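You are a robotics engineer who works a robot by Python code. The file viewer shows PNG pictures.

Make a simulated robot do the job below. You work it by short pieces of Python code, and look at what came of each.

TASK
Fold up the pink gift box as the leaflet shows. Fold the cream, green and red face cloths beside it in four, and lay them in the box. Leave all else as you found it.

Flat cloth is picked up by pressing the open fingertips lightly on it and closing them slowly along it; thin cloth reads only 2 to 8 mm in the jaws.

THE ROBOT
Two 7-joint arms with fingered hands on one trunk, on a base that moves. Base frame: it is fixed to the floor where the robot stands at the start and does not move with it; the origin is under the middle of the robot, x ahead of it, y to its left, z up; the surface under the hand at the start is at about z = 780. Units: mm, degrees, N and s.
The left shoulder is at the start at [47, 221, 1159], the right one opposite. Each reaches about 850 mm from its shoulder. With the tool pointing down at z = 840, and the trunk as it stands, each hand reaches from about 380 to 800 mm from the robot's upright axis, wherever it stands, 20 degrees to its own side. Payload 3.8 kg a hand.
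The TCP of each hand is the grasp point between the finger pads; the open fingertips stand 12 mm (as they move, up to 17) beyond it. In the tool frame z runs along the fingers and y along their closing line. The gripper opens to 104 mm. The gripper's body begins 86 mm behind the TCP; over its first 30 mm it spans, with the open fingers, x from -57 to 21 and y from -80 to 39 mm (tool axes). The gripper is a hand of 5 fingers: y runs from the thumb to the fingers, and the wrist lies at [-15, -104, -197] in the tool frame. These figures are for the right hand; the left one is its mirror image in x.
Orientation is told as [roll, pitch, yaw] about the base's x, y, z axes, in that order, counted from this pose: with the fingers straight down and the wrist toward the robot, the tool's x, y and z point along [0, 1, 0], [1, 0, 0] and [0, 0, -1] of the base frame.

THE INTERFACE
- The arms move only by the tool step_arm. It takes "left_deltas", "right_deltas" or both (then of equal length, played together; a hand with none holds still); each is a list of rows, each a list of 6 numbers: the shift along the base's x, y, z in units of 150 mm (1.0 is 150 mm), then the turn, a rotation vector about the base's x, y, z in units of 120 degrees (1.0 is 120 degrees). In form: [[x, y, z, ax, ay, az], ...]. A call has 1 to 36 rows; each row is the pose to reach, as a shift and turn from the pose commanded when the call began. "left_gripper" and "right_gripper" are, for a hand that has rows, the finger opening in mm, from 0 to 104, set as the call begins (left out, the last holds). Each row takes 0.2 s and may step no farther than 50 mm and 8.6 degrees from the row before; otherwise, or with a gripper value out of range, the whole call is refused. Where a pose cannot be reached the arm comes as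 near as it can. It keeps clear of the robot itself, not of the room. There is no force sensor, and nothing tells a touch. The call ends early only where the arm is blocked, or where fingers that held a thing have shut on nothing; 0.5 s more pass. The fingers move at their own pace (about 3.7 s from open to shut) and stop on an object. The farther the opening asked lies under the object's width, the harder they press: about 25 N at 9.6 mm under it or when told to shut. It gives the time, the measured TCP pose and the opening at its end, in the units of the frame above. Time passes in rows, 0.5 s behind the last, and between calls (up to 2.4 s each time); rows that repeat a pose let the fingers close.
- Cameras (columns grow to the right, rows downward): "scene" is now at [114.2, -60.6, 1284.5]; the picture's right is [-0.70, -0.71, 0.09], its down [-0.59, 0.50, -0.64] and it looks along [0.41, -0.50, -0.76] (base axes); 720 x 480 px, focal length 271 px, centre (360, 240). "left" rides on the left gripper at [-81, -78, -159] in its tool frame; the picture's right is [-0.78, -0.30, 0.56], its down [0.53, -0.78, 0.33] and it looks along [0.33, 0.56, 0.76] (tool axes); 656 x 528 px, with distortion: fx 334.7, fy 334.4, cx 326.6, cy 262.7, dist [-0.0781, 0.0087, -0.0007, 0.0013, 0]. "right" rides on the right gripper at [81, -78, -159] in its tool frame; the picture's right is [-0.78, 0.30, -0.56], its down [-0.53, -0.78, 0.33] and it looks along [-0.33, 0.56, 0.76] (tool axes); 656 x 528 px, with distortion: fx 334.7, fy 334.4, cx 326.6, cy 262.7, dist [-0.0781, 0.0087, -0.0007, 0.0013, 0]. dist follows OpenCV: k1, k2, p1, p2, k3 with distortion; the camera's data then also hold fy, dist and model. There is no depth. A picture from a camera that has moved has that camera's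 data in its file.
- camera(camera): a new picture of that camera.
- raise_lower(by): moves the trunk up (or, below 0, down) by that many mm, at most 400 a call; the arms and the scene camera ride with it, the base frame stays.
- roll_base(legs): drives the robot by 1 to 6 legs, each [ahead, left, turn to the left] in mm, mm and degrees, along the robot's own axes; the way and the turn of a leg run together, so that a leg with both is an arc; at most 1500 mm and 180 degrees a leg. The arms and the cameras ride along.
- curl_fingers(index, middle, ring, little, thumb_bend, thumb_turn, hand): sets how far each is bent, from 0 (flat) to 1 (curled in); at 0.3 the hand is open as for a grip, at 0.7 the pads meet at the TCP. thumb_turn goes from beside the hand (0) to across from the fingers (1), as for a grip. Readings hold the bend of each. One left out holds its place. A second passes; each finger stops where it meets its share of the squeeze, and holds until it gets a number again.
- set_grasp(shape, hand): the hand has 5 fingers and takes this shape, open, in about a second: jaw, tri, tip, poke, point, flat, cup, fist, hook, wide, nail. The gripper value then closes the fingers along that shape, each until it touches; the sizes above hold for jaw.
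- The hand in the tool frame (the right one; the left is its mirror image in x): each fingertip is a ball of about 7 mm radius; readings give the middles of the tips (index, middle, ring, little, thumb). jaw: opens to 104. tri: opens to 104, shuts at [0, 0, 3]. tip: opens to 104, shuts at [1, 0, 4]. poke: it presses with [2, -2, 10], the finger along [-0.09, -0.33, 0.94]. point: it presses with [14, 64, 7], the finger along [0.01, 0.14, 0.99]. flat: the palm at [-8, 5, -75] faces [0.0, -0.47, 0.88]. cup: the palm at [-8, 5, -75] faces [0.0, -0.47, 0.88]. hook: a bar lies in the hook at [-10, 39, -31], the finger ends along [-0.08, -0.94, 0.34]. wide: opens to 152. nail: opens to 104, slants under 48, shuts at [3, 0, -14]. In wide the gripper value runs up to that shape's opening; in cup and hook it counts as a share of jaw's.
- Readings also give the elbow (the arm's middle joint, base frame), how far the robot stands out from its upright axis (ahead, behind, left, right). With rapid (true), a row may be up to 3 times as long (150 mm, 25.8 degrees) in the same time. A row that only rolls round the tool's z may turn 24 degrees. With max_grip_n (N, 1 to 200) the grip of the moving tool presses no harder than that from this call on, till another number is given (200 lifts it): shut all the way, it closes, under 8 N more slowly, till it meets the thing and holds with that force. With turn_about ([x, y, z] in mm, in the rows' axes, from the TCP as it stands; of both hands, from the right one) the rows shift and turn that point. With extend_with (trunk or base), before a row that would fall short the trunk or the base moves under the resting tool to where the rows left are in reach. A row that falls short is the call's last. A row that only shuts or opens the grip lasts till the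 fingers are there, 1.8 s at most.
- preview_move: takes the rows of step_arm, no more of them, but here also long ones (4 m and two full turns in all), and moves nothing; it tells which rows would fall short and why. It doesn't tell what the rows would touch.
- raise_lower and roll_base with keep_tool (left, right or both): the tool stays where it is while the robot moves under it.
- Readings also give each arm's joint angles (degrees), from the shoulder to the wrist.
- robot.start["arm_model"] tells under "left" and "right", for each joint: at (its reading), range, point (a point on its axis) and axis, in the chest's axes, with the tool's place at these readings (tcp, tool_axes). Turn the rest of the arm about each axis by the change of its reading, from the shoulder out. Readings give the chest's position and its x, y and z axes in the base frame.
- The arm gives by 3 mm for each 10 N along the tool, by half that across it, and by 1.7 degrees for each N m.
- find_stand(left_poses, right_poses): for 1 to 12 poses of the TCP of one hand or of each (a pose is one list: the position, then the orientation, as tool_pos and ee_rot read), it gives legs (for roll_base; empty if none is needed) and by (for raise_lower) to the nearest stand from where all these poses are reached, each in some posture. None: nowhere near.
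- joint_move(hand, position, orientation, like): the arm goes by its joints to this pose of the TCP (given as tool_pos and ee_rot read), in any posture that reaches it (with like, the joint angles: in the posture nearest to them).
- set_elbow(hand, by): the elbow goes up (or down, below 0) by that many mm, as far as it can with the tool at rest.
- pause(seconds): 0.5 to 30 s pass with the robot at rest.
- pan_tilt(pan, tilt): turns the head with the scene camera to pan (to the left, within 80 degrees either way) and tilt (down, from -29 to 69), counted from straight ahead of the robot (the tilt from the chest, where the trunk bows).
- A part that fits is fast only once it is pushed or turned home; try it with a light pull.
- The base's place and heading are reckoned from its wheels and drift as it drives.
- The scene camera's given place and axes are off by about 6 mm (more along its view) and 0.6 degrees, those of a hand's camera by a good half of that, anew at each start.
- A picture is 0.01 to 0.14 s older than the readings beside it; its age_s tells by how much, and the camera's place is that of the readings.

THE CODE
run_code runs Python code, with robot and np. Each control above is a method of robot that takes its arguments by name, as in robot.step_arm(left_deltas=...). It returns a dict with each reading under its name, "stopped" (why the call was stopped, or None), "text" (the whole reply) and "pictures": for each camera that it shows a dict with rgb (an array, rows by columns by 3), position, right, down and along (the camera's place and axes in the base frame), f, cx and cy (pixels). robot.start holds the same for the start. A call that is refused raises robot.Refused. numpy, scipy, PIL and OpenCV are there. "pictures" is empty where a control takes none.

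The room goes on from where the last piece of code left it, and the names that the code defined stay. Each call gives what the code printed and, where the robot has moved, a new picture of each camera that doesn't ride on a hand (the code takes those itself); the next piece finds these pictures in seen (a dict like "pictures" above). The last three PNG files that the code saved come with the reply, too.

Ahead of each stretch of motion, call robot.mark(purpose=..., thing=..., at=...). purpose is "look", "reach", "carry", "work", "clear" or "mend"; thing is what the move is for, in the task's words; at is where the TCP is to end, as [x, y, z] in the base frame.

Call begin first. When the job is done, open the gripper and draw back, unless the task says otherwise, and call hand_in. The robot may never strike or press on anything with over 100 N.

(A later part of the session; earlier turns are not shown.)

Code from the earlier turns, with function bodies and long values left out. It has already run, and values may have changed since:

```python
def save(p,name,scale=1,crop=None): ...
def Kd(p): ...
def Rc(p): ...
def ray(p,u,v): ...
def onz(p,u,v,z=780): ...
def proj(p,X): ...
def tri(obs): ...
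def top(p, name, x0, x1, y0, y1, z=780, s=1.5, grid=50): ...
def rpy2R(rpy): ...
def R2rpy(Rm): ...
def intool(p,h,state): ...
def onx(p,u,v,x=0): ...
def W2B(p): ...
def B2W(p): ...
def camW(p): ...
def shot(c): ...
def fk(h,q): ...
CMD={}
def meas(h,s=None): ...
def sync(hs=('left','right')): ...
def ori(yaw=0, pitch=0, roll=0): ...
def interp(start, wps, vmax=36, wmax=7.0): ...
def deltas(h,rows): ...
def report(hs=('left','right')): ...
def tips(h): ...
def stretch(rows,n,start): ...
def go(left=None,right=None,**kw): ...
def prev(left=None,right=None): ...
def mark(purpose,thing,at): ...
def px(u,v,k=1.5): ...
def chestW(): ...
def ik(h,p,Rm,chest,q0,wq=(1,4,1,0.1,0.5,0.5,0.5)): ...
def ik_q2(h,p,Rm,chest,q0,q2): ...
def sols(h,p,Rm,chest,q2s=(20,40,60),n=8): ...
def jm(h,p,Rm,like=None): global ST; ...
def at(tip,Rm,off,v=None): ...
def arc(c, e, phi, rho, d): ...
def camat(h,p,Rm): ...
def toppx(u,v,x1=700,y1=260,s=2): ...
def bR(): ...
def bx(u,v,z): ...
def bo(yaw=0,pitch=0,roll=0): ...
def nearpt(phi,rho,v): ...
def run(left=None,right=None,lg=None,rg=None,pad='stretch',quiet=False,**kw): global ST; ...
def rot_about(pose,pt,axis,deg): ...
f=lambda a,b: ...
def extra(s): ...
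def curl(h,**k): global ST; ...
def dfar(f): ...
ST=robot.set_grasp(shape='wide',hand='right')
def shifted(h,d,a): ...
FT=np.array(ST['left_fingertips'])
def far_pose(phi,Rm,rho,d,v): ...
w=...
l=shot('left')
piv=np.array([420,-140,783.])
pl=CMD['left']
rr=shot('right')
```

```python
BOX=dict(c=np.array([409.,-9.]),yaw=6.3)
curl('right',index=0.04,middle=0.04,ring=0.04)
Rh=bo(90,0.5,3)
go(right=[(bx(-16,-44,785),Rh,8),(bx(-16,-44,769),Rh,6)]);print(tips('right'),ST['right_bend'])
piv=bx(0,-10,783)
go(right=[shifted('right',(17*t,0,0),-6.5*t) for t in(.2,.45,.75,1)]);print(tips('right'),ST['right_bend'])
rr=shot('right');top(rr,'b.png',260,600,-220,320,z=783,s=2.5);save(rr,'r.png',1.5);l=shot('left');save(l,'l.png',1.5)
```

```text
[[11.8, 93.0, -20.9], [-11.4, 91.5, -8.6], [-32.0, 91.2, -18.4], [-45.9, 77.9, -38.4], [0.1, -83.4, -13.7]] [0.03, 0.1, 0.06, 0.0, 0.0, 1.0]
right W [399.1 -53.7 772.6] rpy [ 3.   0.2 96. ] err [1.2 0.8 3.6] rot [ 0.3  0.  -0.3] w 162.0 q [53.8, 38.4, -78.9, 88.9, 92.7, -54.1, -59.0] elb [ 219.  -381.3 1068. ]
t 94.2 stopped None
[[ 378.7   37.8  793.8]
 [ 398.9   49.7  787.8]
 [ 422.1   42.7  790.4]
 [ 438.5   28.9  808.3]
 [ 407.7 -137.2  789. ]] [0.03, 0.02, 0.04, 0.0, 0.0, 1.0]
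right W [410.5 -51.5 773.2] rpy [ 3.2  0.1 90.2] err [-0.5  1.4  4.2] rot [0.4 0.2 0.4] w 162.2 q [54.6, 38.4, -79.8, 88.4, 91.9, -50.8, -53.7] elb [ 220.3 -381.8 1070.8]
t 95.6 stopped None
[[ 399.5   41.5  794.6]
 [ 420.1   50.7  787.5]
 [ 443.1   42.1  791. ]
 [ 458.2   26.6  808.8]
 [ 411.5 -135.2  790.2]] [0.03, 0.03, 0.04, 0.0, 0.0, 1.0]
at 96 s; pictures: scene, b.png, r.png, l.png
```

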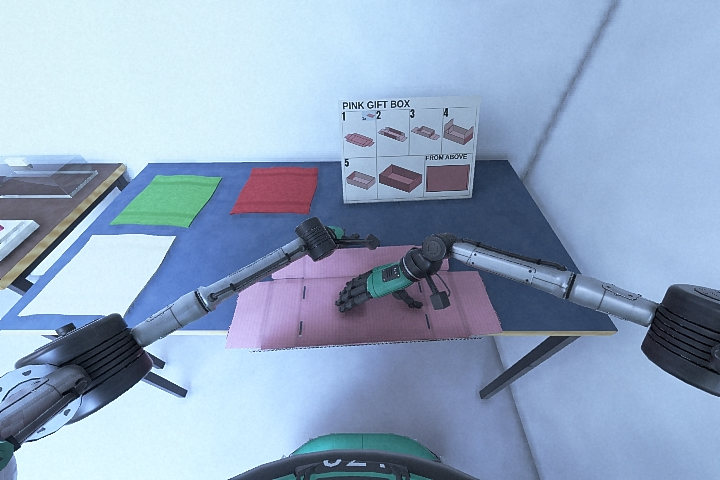

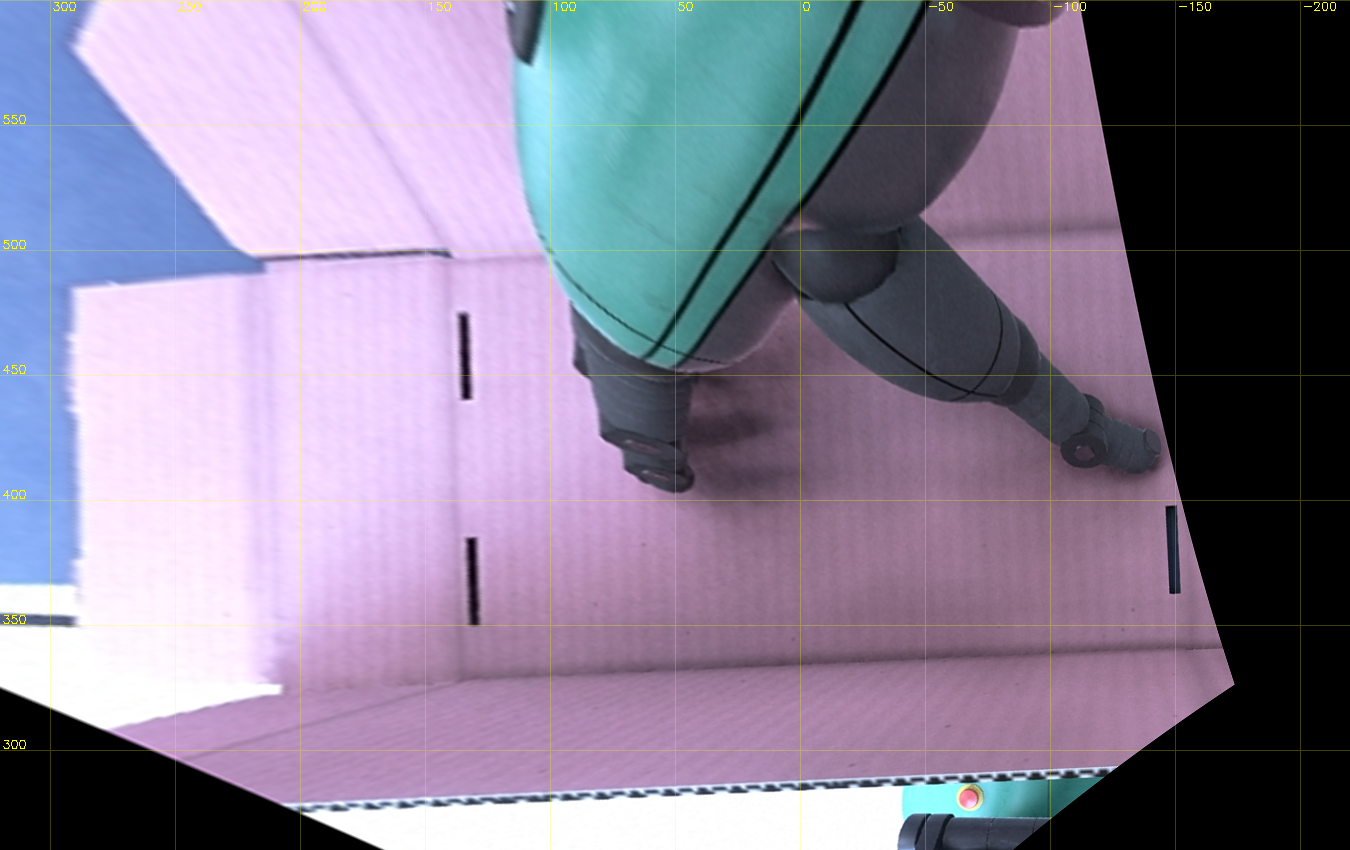

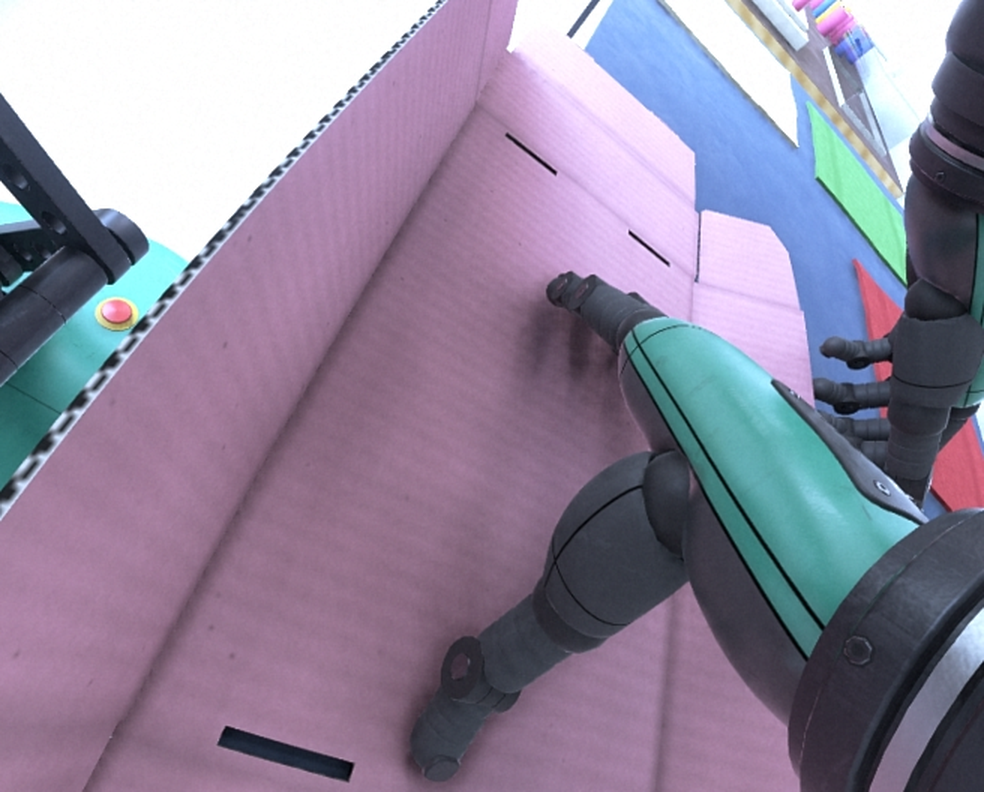

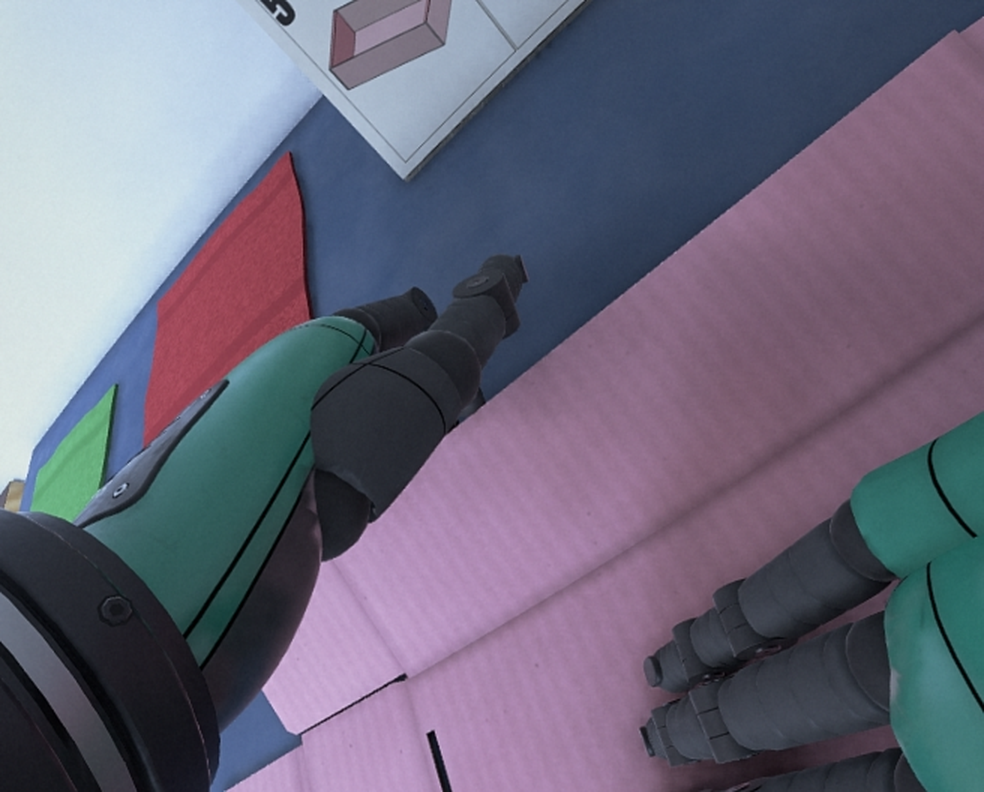

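```python
BOX=dict(c=np.array([419.5,-7.]),yaw=2.6)
print(tips('left'))
w=[far_pose(f,bo(y,p_,r_),rho,d,v) for f,y,p_,r_,rho,d,v in((30,-10,0,-15,64,9,68),(42,-12,0,-15,62,8.5,68),(56,-13,0,-15,61,8.5,68),(70,-14,0,-15,61,8.5,68),(84,-14,0,-15,61,8.5,68),(98,-14,0,-12,61,9,68),(112,-14,0,-8,61,9.5,68),(126,-14,0,-5,61,10,68))]
for p,Rm,_ in w[-3:]: print('cam',p+Rm@[-81,-78,-159],'heel',p+Rm@[0,-52,-129],'tips',p+FT@Rm.T)
print('right wrist',CMD['right'][0]+CMD['right'][1]@[-15,-104,-197])
```

```text
[[571.5  46.4 821.3]
 [576.7  64.9 815.7]
 [570.5  83.4 820.4]
 [561.1 102.2 835.7]
 [586.3   5.4 845.6]]
30 [531.2  66.1 787.7] rho [64.  65.6 62.5 61.9 90.3] n [  9.6  21.2  19.6   9.  -15.5]
42 [523.1  65.8 799.2] rho [62.  61.5 59.4 61.6 92. ] n [  8.5  20.5  18.8   8.8 -11.4]
56 [512.7  65.3 809.9] rho [61.  57.8 56.3 61.1 94.6] n [ 8.5 20.2 18.4  9.5 -4.1]
70 [500.6  64.8 818.5] rho [61.  55.2 54.3 61.2 96.4] n [ 8.5 19.3 17.5 10.4  3.8]
84 [486.6  64.1 823.8] rho [61.  52.7 52.3 60.7 96.5] n [ 8.5 17.6 15.6 10.4 12.5]
98 [472.4  63.5 825.9] rho [61.  51.6 52.7 63.2 92.8] n [ 9.  16.1 14.1 11.2 20.8]
112 [458.2  62.8 824.7] rho [61.  51.2 53.9 66.2 86.8] n [ 9.5 14.6 13.5 13.5 27.2]
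126 [444.7  62.2 820.2] rho [61.  50.9 54.7 67.5 80.4] n [10.  13.2 13.3 16.8 31.9]
cam [386.8  33.6 998.3] heel [426.7 100.  952.1] tips [[503.8  52.4 843.2]
 [511.4  67.9 834.8]
 [508.5  87.7 835.6]
 [503.1 109.5 845.6]
 [512.8  14.9 876.3]]
cam [370.3  21.3 993.5] heel [410.8  90.7 952.5] tips [[489.4  50.6 841.6]
 [497.1  66.6 834.5]
 [494.2  86.3 836.6]
 [488.6 107.4 848. ]
 [497.9  10.9 872.2]]
cam [355.   12.1 985.6] heel [396.   83.5 948.7] tips [[475.7  49.1 836.7]
 [483.5  65.4 830.5]
 [480.5  85.1 833.6]
 [474.9 105.5 846. ]
 [484.    7.9 865.3]]
right wrist [ 435.9 -155.3  965.8]
at 96 s; pictures: none, as the robot has not moved
```

```python
mark('work','pink gift box: far long wall',w[5][0])
go(left=[((549,60,795),bo(-7,0,-8),12),((545,64,786.5),bo(-10,0,-15),10)],right=[(CMD['right'][0]+[0,0,-3.5],None,2)],quiet=True)
go(left=w[:6]);report(['right'])
l=shot('left');save(l,'l.png',1.5);rr=shot('right');save(rr,'r.png',1.5);top(rr,'a.png',260,600,-220,320,z=783,s=2.5)
```

```text
left W [473.4  65.2 826. ] rpy [-11.8  -0.2 -10.9] err [1.  1.8 0.1] rot [ 0.2 -0.2  0.5] w 39.9 q [35.4, 40.8, -57.2, 107.7, 27.5, -57.5, 52.9] elb [ 170.1  391.8 1028.9]
t 99.6 stopped None
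right W [412.1 -51.1 771.7] rpy [ 2.9 -0.  90.2] err [1.2 1.8 6.2] rot [ 0.5 -0.1  0.4] w 162.5 q [54.4, 38.3, -79.7, 88.2, 91.7, -50.5, -54.0] elb [ 220.  -381.  1070.1]
t 99.6 stopped None
at 100 s; pictures: scene, l.png, r.png, a.png
```

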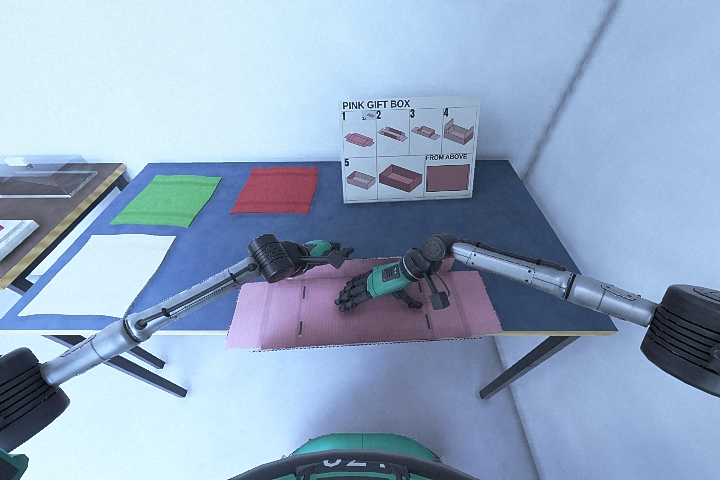

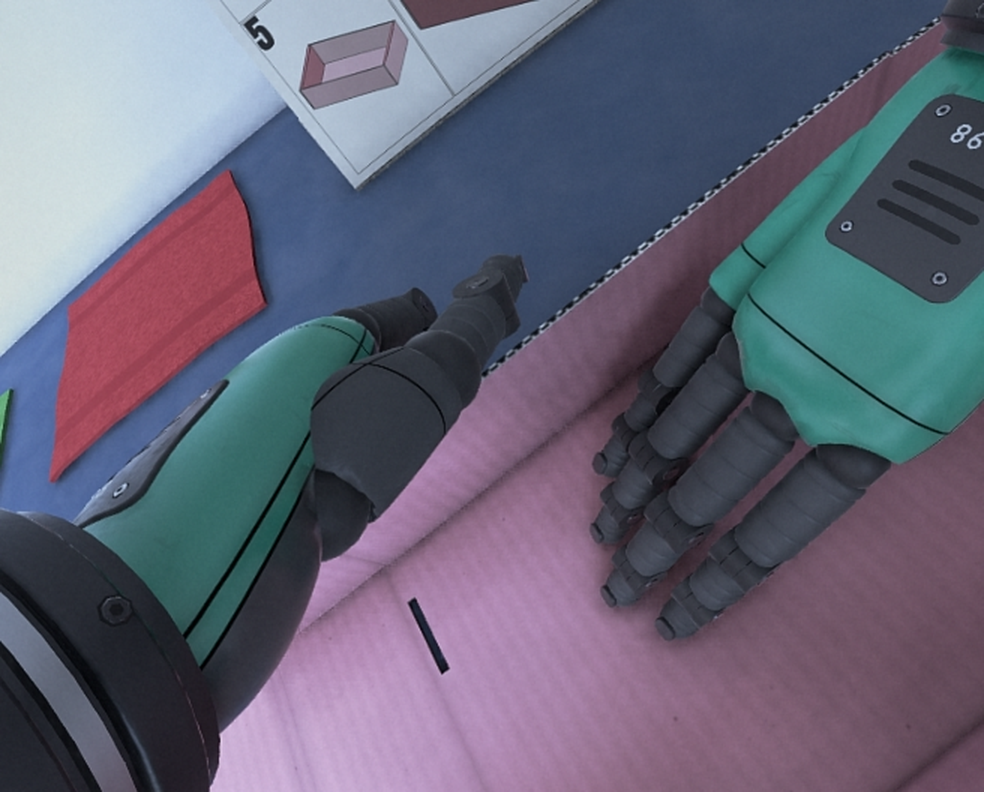

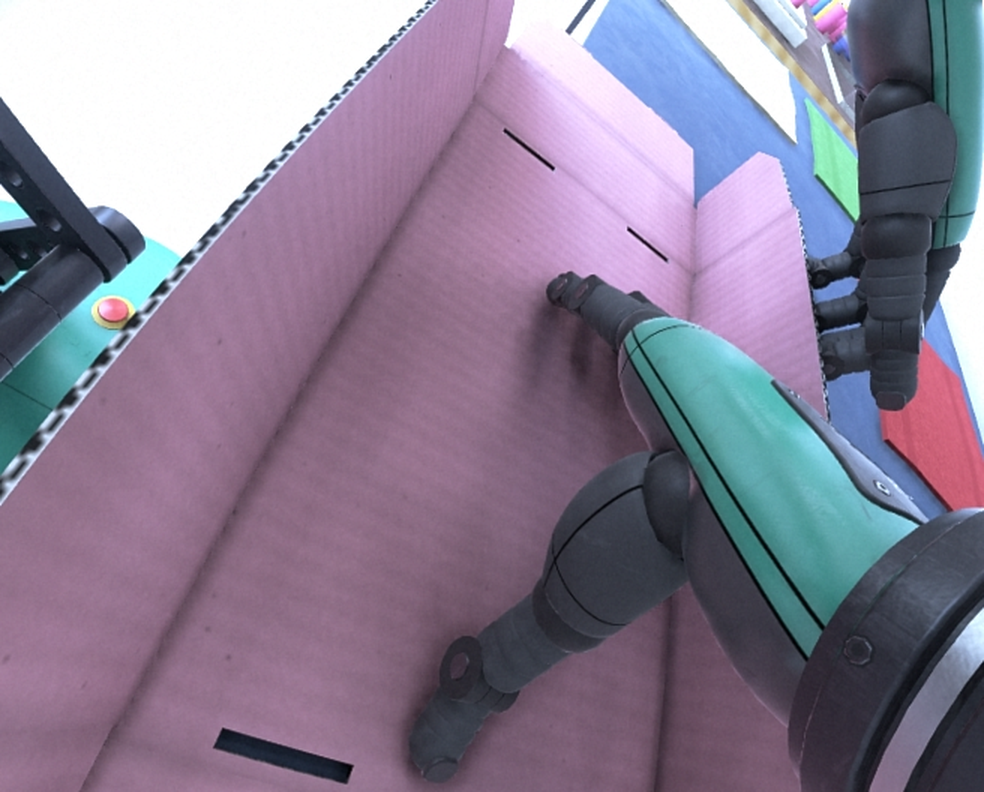

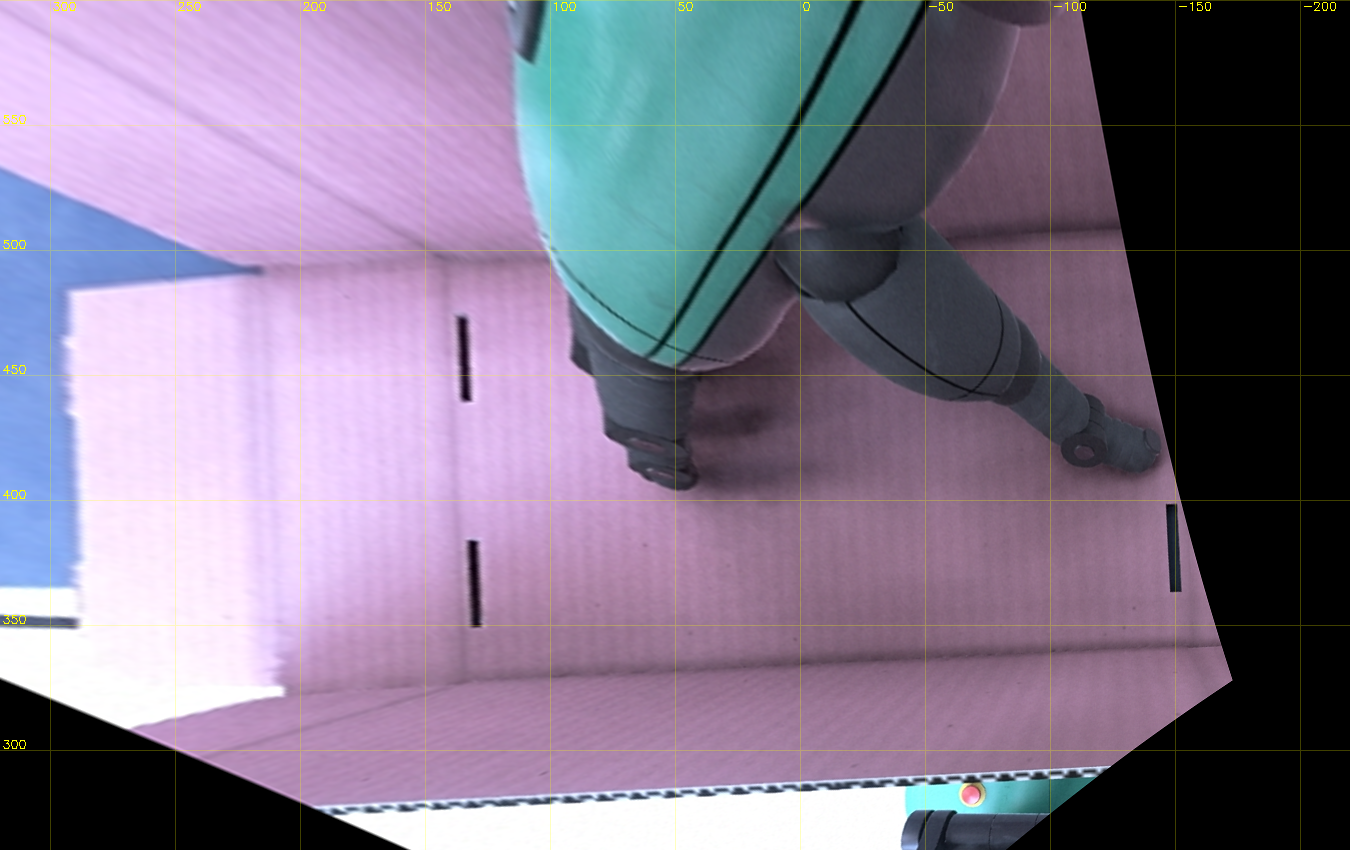

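```python
w2=[far_pose(f,bo(y,0,r_),rho,d,68) for f,y,r_,rho,d in((110,-14,-9,61,9.5),(121,-14,-6,60,10),(129,-14,-4,59,10),(134,-14,-4,59,10))]
pr=CMD['right']
go(left=w2,right=[rot_about(pr,np.array([416,0,785.]),(0,1,0),-a) for a in(5,10,13,14)])
l=shot('left');save(l,'l.png',1.5);rr=shot('right');save(rr,'r.png',1.5);top(rr,'a.png',260,600,-220,320,z=783,s=2.5)
print(tips('right'),rr['position'])
```

```text
110 [460.2  62.9 825.1] rho [61.  51.1 53.5 65.4 88. ] n [ 9.5 14.8 13.5 13.  26.6]
121 [450.1  62.5 821.4] rho [60.  50.  53.4 66.2 81.7] n [10.  13.9 13.5 15.7 30.6]
129 [443.2  62.1 817.2] rho [59.  49.  53.  65.9 76.8] n [10.  12.9 13.4 17.7 32.4]
134 [438.8  61.9 814.5] rho [59.  48.8 52.7 65.2 74.8] n [10.  12.  12.9 18.3 33.9]
left W [442.1  64.  818. ] rpy [ -4.1  -0.6 -11.2] err [3.3 2.1 3.5] rot [-0.2 -0.6  0.2] w 39.9 q [34.3, 40.5, -61.4, 113.3, 17.4, -65.6, 56.9] elb [ 166.1  389.2 1024. ]
right W [415.  -51.1 771. ] rpy [-11.1   0.6  89.8] err [-0.9  1.8  6.1] rot [-0.2 -0.1  0.1] w 163.2 q [52.5, 43.5, -81.9, 98.8, 74.3, -39.3, -46.3] elb [ 203.1 -403.3 1072. ]
t 100.8 stopped None
[[ 400.6   42.9  788.8]
 [ 422.5   51.7  788.3]
 [ 442.8   42.5  795.6]
 [ 452.3   25.8  815.4]
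 [ 411.7 -135.6  788.2]] [ 305.4 -127.1  911.1]
at 101 s; pictures: scene, l.png, r.png, a.png
```

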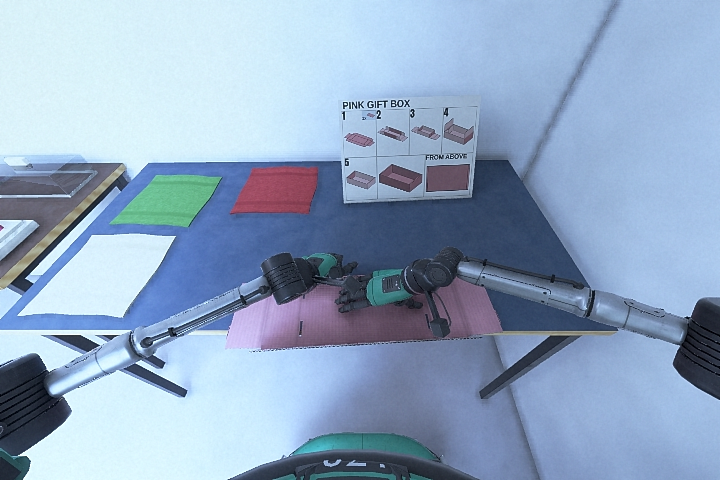

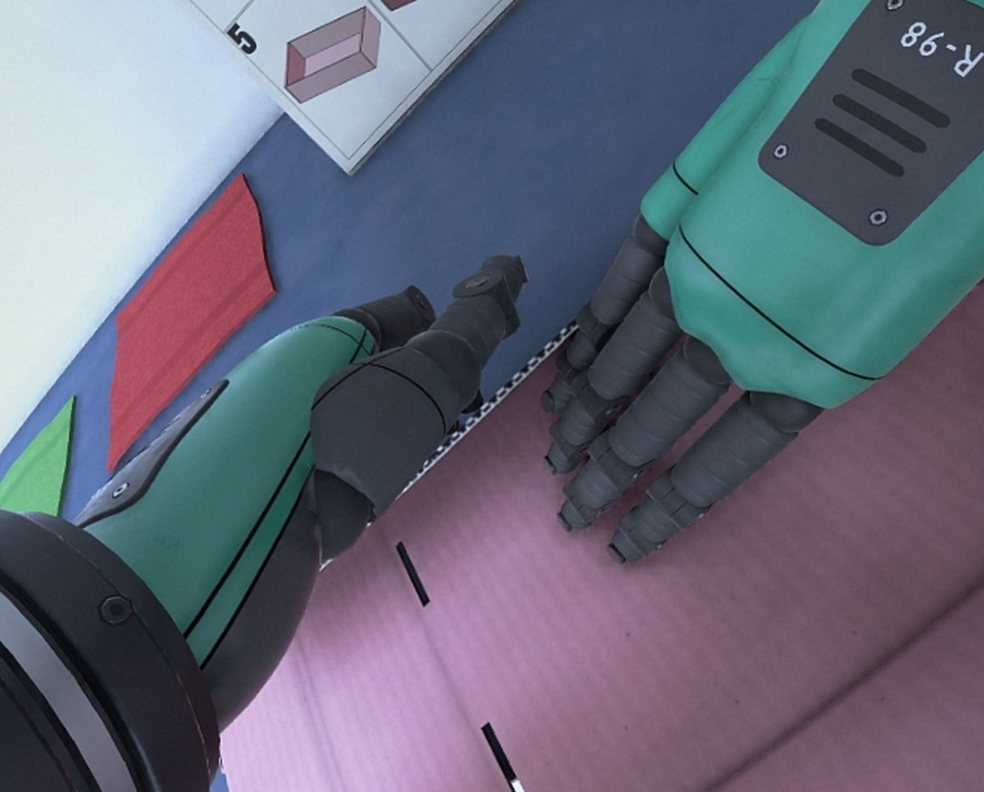

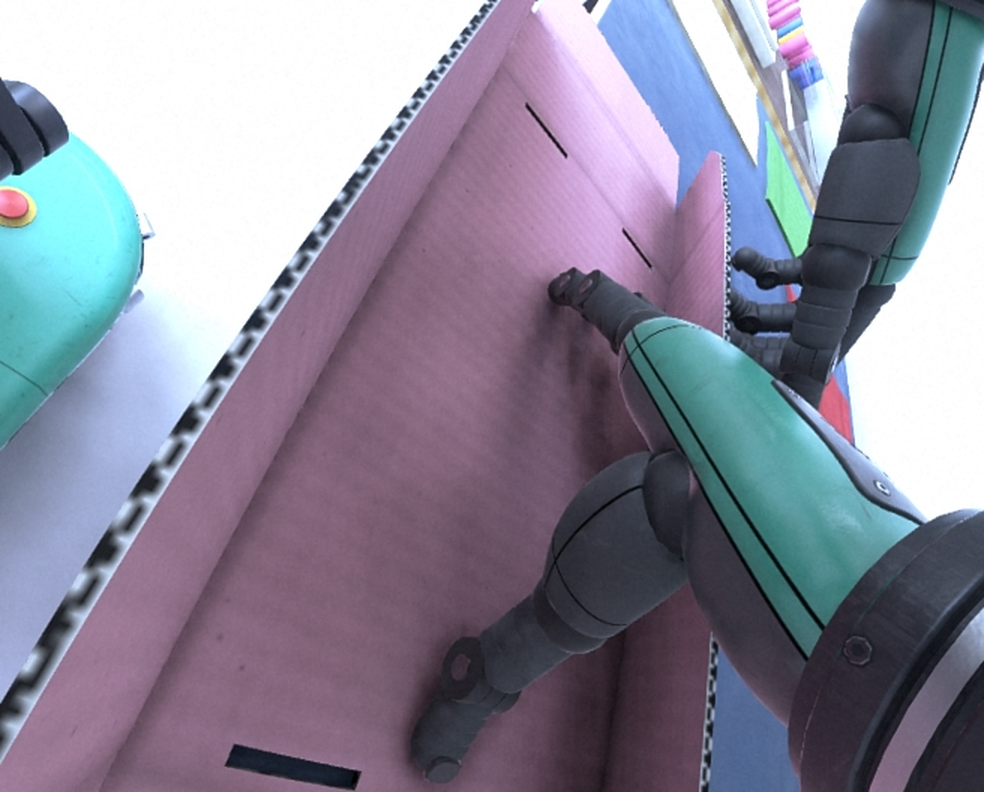

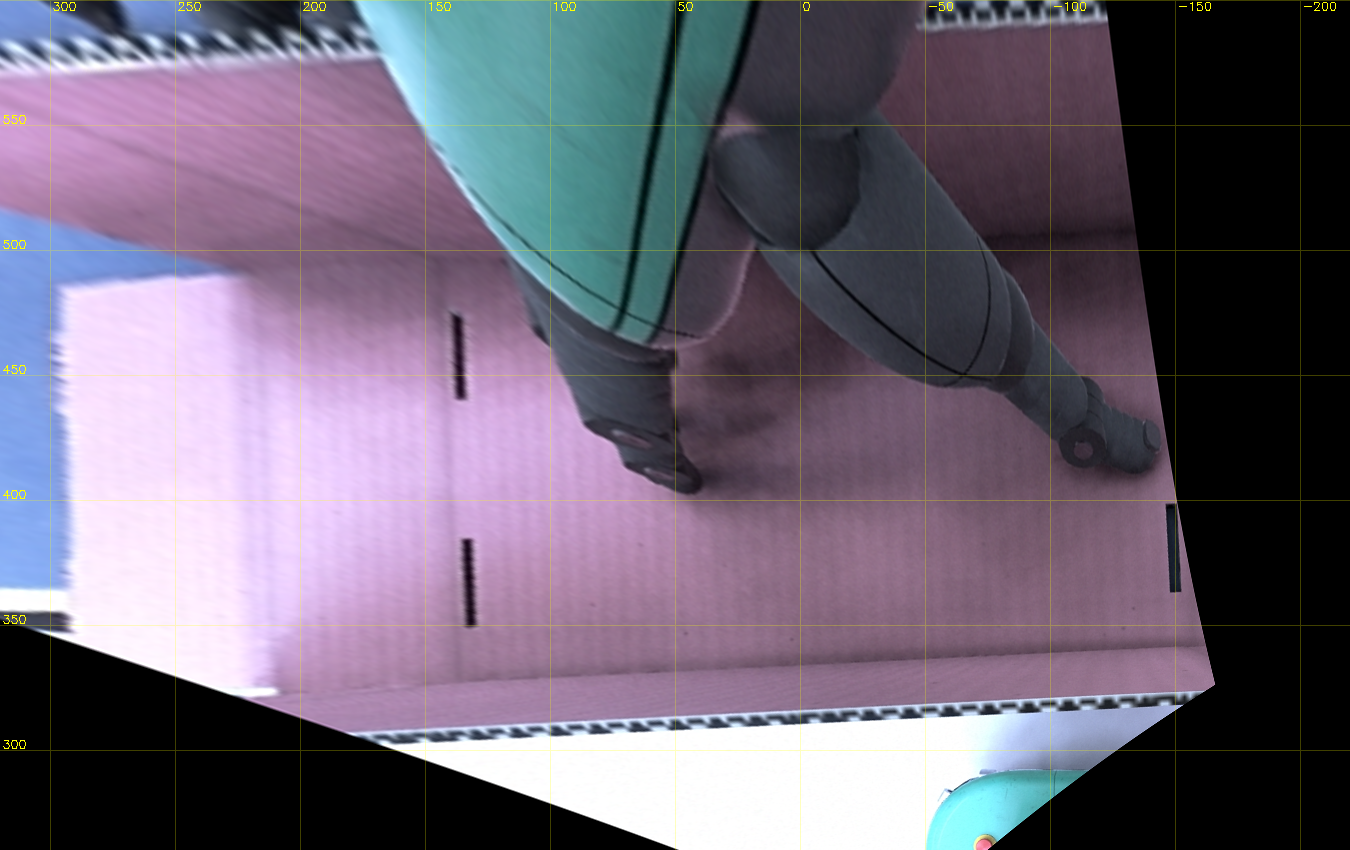

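```python
mark('clear','pink gift box: far long wall',(520,130,900))
w3=[far_pose(f,bo(-14,0,-5),60,10,68) for f in(112,90,68)]
go(left=w3+[((530,72,850),bo(-22,-5,-3),25),((520,125,905),bo(-55,-25,0),30)],right=[(pr[0]+[0,0,2],pr[1],1)],pad='hold')
ST=robot.set_grasp(shape='jaw',hand='left');print(ST['left_fingertips'],ST['left_gripper_width'])
rr=shot('right');save(rr,'r.png',1.5);top(rr,'a.png',260,760,-220,320,z=783,s=2);print(rr['position'])
```

```text
112 [459.3  62.9 824.3] rho [60.  51.  54.7 67.9 84.1] n [10.  15.5 14.8 15.  26.6]
90 [482.4  63.9 825. ] rho [60.  53.7 56.8 69.2 88.6] n [10.  18.5 16.4 11.7 16.3]
68 [505.9  65.  816.1] rho [60.  57.4 59.5 69.2 88.9] n [11.9 22.1 19.  10.   7.1]
left W [519.9 126.1 904.8] rpy [  0.4 -24.8 -52.3] err [-0.1  1.1 -0.2] rot [ 0.4 -0.2  0.3] w 39.9 q [48.5, 60.5, -65.1, 102.7, 96.6, -20.9, -35.1] elb [ 159.8  460.8 1112. ]
right W [412.6 -51.4 772.1] rpy [ 2.9  0.1 89.9] err [1.6 1.4 4.6] rot [ 0.4 -0.1  0.1] w 162.4 q [54.1, 38.4, -79.1, 88.4, 91.3, -50.8, -53.5] elb [ 220.4 -381.9 1069. ]
t 104.2 stopped None
[[-5.3, 55.6, 2.6], [10.6, 57.3, 3.8], [28.3, 57.5, -0.2], [43.5, 57.0, -18.9], [-7.5, -54.8, 2.9]] 94.6
[ 340.2 -129.1  934.1]
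at 105 s; pictures: scene, r.png, a.png
```

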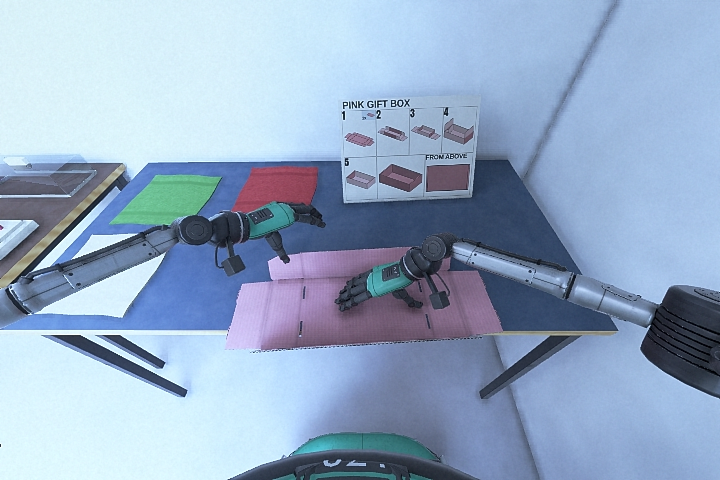

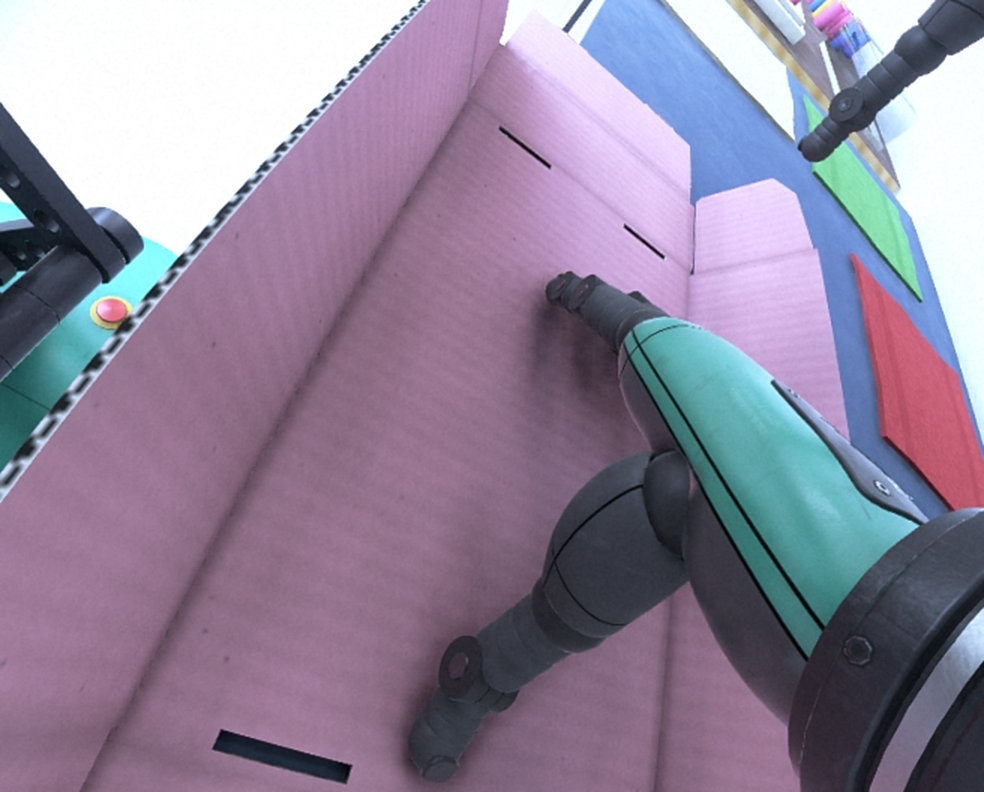

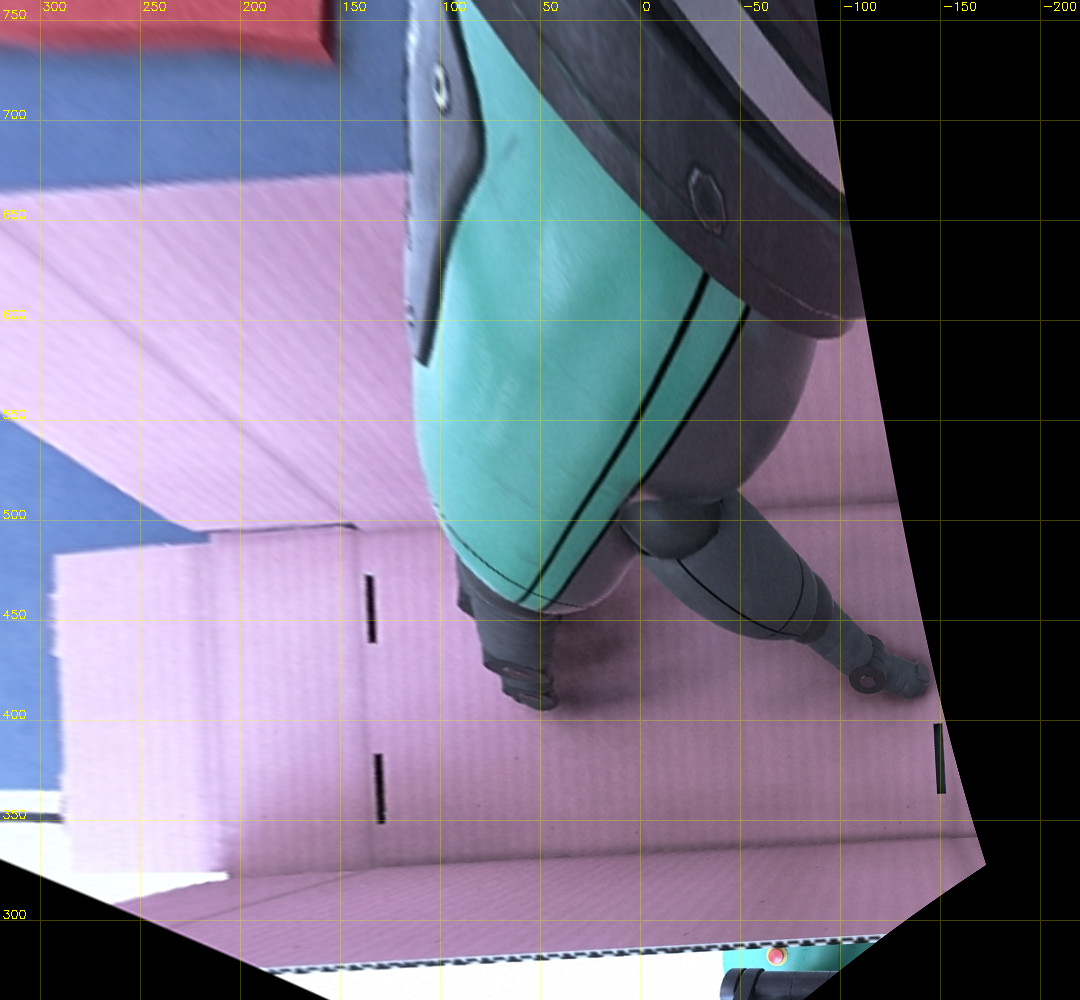

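```python
THL=np.array([0,-58.5,1.8])
def earpt(su,sv,psi,rho=58,d=10,h=30,lean=0):
    f=np.radians(psi);e=np.array([-su*np.sin(f),sv*np.cos(f)]);n=np.array([su*np.cos(f),sv*np.sin(f)])
    q=np.array([su*(86.5+lean),sv*146.5])+rho*e+d*n
    return bx(q[0],q[1],783+h)
Re=bo(-90,-42,0)
mark('work','pink gift box: far left ear',at(earpt(1,1,135,lean=8),Re,THL)[0])
pre=[at(earpt(1,1,0,d=42,h=92),bo(-80,-38),THL,28),at(earpt(1,1,0,d=42,h=50),Re,THL,22),at(earpt(1,1,0,d=26,h=31),Re,THL,20)]
sw=[at(earpt(1,1,a,lean=ln),Re,THL,20) for a,ln in((0,0),(18,-2),(36,-2),(54,0),(72,2),(90,4))]
go(left=pre+sw,lg=104)
rr=shot('right');save(rr,'r.png',1.5);l=shot('left');save(l,'l.png',1.5)
```

```text
left W [446.3 109.5 853.3] rpy [  0.4 -42.1 -87.7] err [-0.5  0.9 -0.2] rot [-0.1 -0.3 -0. ] w 103.0 q [31.5, 45.0, -46.5, 77.4, 138.1, -64.1, -102.5] elb [ 153.6  411.6 1035.9]
t 109.0 stopped None
at 109 s; pictures: scene, r.png, l.png
```

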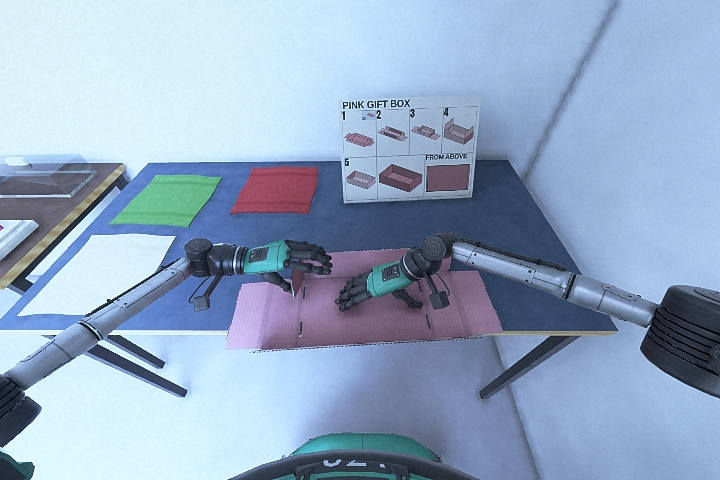

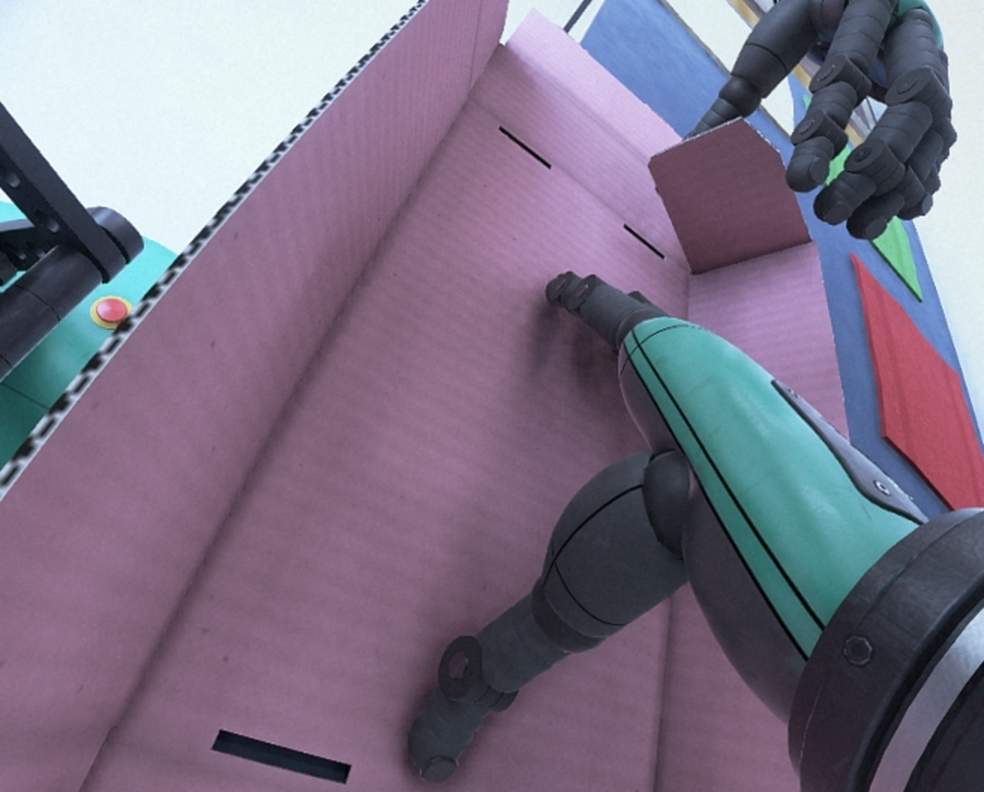

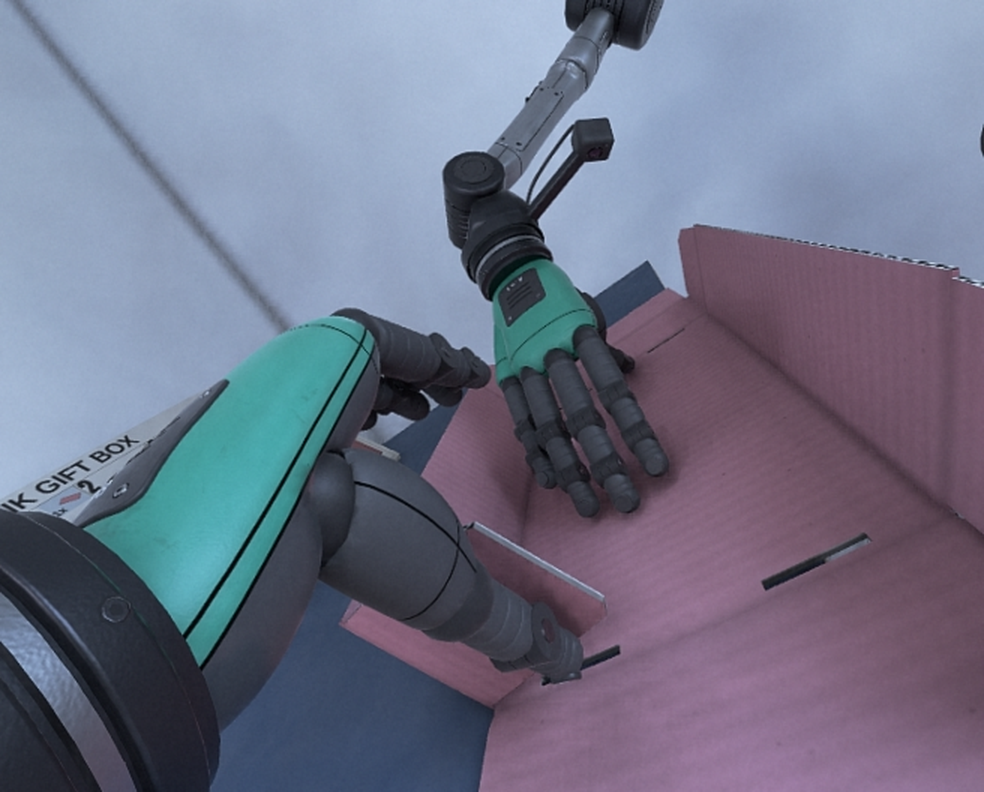

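```python
def earpt(su,sv,psi,rho=58,d=10,t=24,lam=20):
    f=np.radians(psi);L_=np.radians(lam)
    k=np.array([su*np.sin(L_),0,np.cos(L_)]);m=np.array([-su*np.cos(L_),0,np.sin(L_)]);y=np.array([0,sv,0.])
    q=np.array([su*86.5,sv*146.5,783])+t*k+rho*(np.sin(f)*m+np.cos(f)*y)+d*(-np.cos(f)*m+np.sin(f)*y)
    return bx(*q)
go(left=[at(earpt(1,1,a,lam=lm),Re,THL,20) for a,lm in((100,20),(116,21),(132,23),(146,24))])
rr=shot('right');save(rr,'r.png',1.5);l=shot('left');save(l,'l.png',1.5)
```

```text
left W [475.1  57.3 861.8] rpy [  0.2 -42.1 -87.6] err [-0.6 -0.1 -0.2] rot [-0.1 -0.2 -0.1] w 98.2 q [36.8, 37.1, -48.4, 73.2, 133.6, -61.6, -98.3] elb [ 183.1  378.2 1025.8]
t 110.2 stopped None
at 110 s; pictures: scene, r.png, l.png
```

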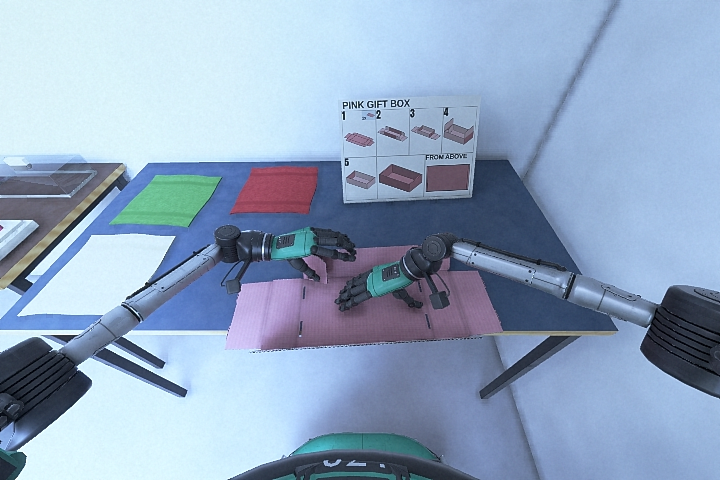

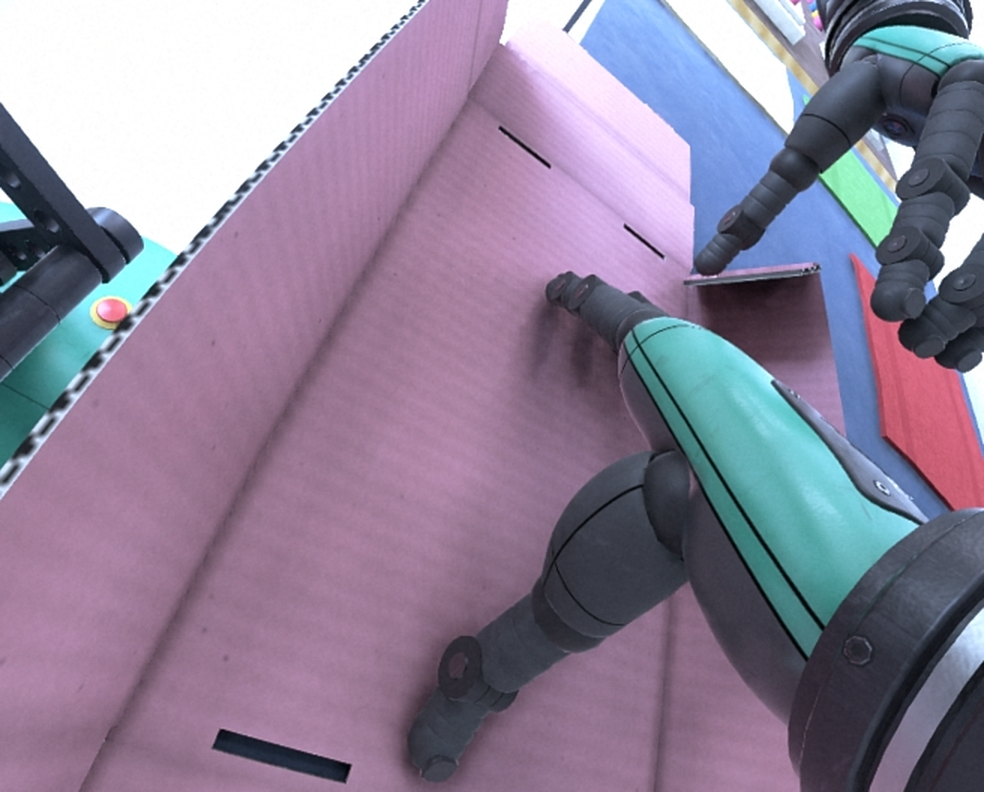

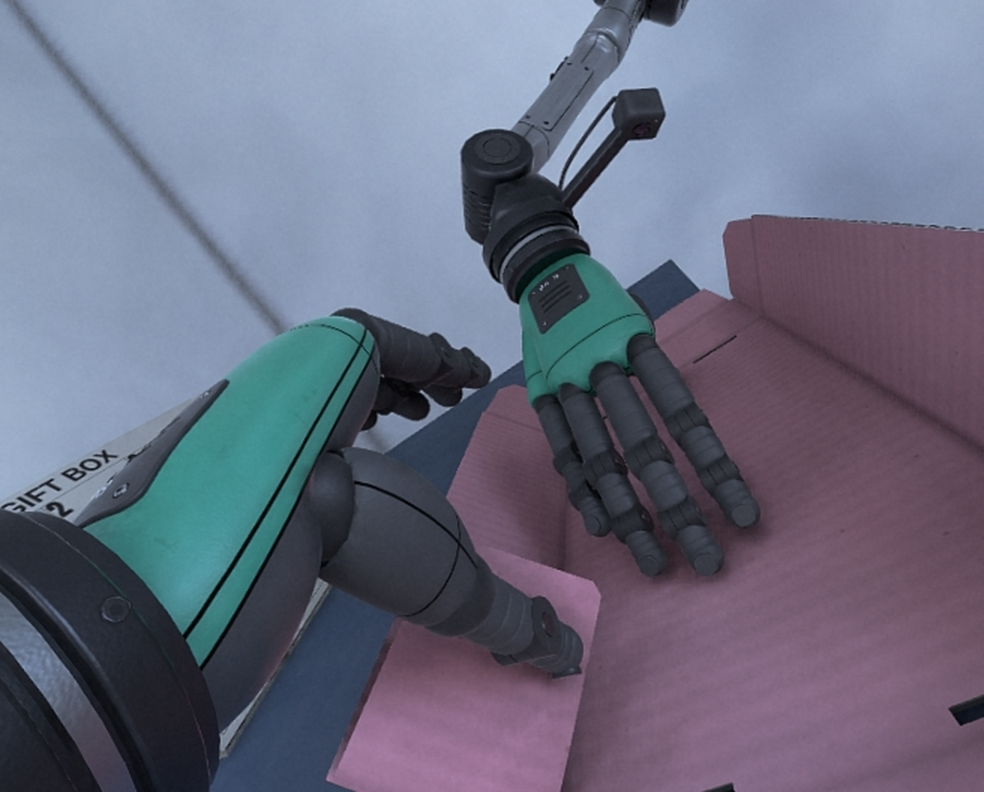

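```python
Rw=bo(-58,-45,0);eNb=bR()@[-1,0,0];cNb=bx(-86.5,118,782)
mark('work','pink gift box: near long wall',at(arc(cNb,eNb,132,58,10),Rw,THL)[0])
go(left=[at(earpt(1,1,a),Re,THL,25) for a in(122,98,72)]+[at(bx(0,205,860),bo(-85,-42),THL,30),at(bx(-90,175,878),bo(-72,-44),THL,32),at(bx(-140,125,858),Rw,THL,30),at(arc(cNb,eNb,60,60,12),Rw,THL,25)])
rr=shot('right');save(rr,'r.png',1.5)
go(left=[at(arc(cNb,eNb,f,r_,10),Rw,THL,18) for f,r_ in((76,60),(92,60),(108,59),(122,58),(132,58))])
l=shot('left');save(l,'l.png',1.5);rr=shot('right');save(rr,'r2.png',1.5)
```

```text
left W [309.7  72.6 870.4] rpy [  0.2 -44.8 -55.5] err [-0.4  0.4 -0.2] rot [ 0.2 -0.   0. ] w 97.9 q [-31.2, 45.9, -13.4, 126.4, 128.0, -20.2, -105.2] elb [ -62.4  426.2 1036.1]
t 113.9 stopped None
left W [380.2  76.5 874.4] rpy [ -0.2 -44.5 -55.1] err [-1.6  1.1 -0. ] rot [0.3 0.4 0.2] w 103.0 q [-12.1, 49.0, -22.4, 117.9, 128.0, -18.9, -95.9] elb [   4.2  434.1 1023. ]
t 116.4 stopped None
at 116 s; pictures: scene, r.png, l.png, r2.png
```

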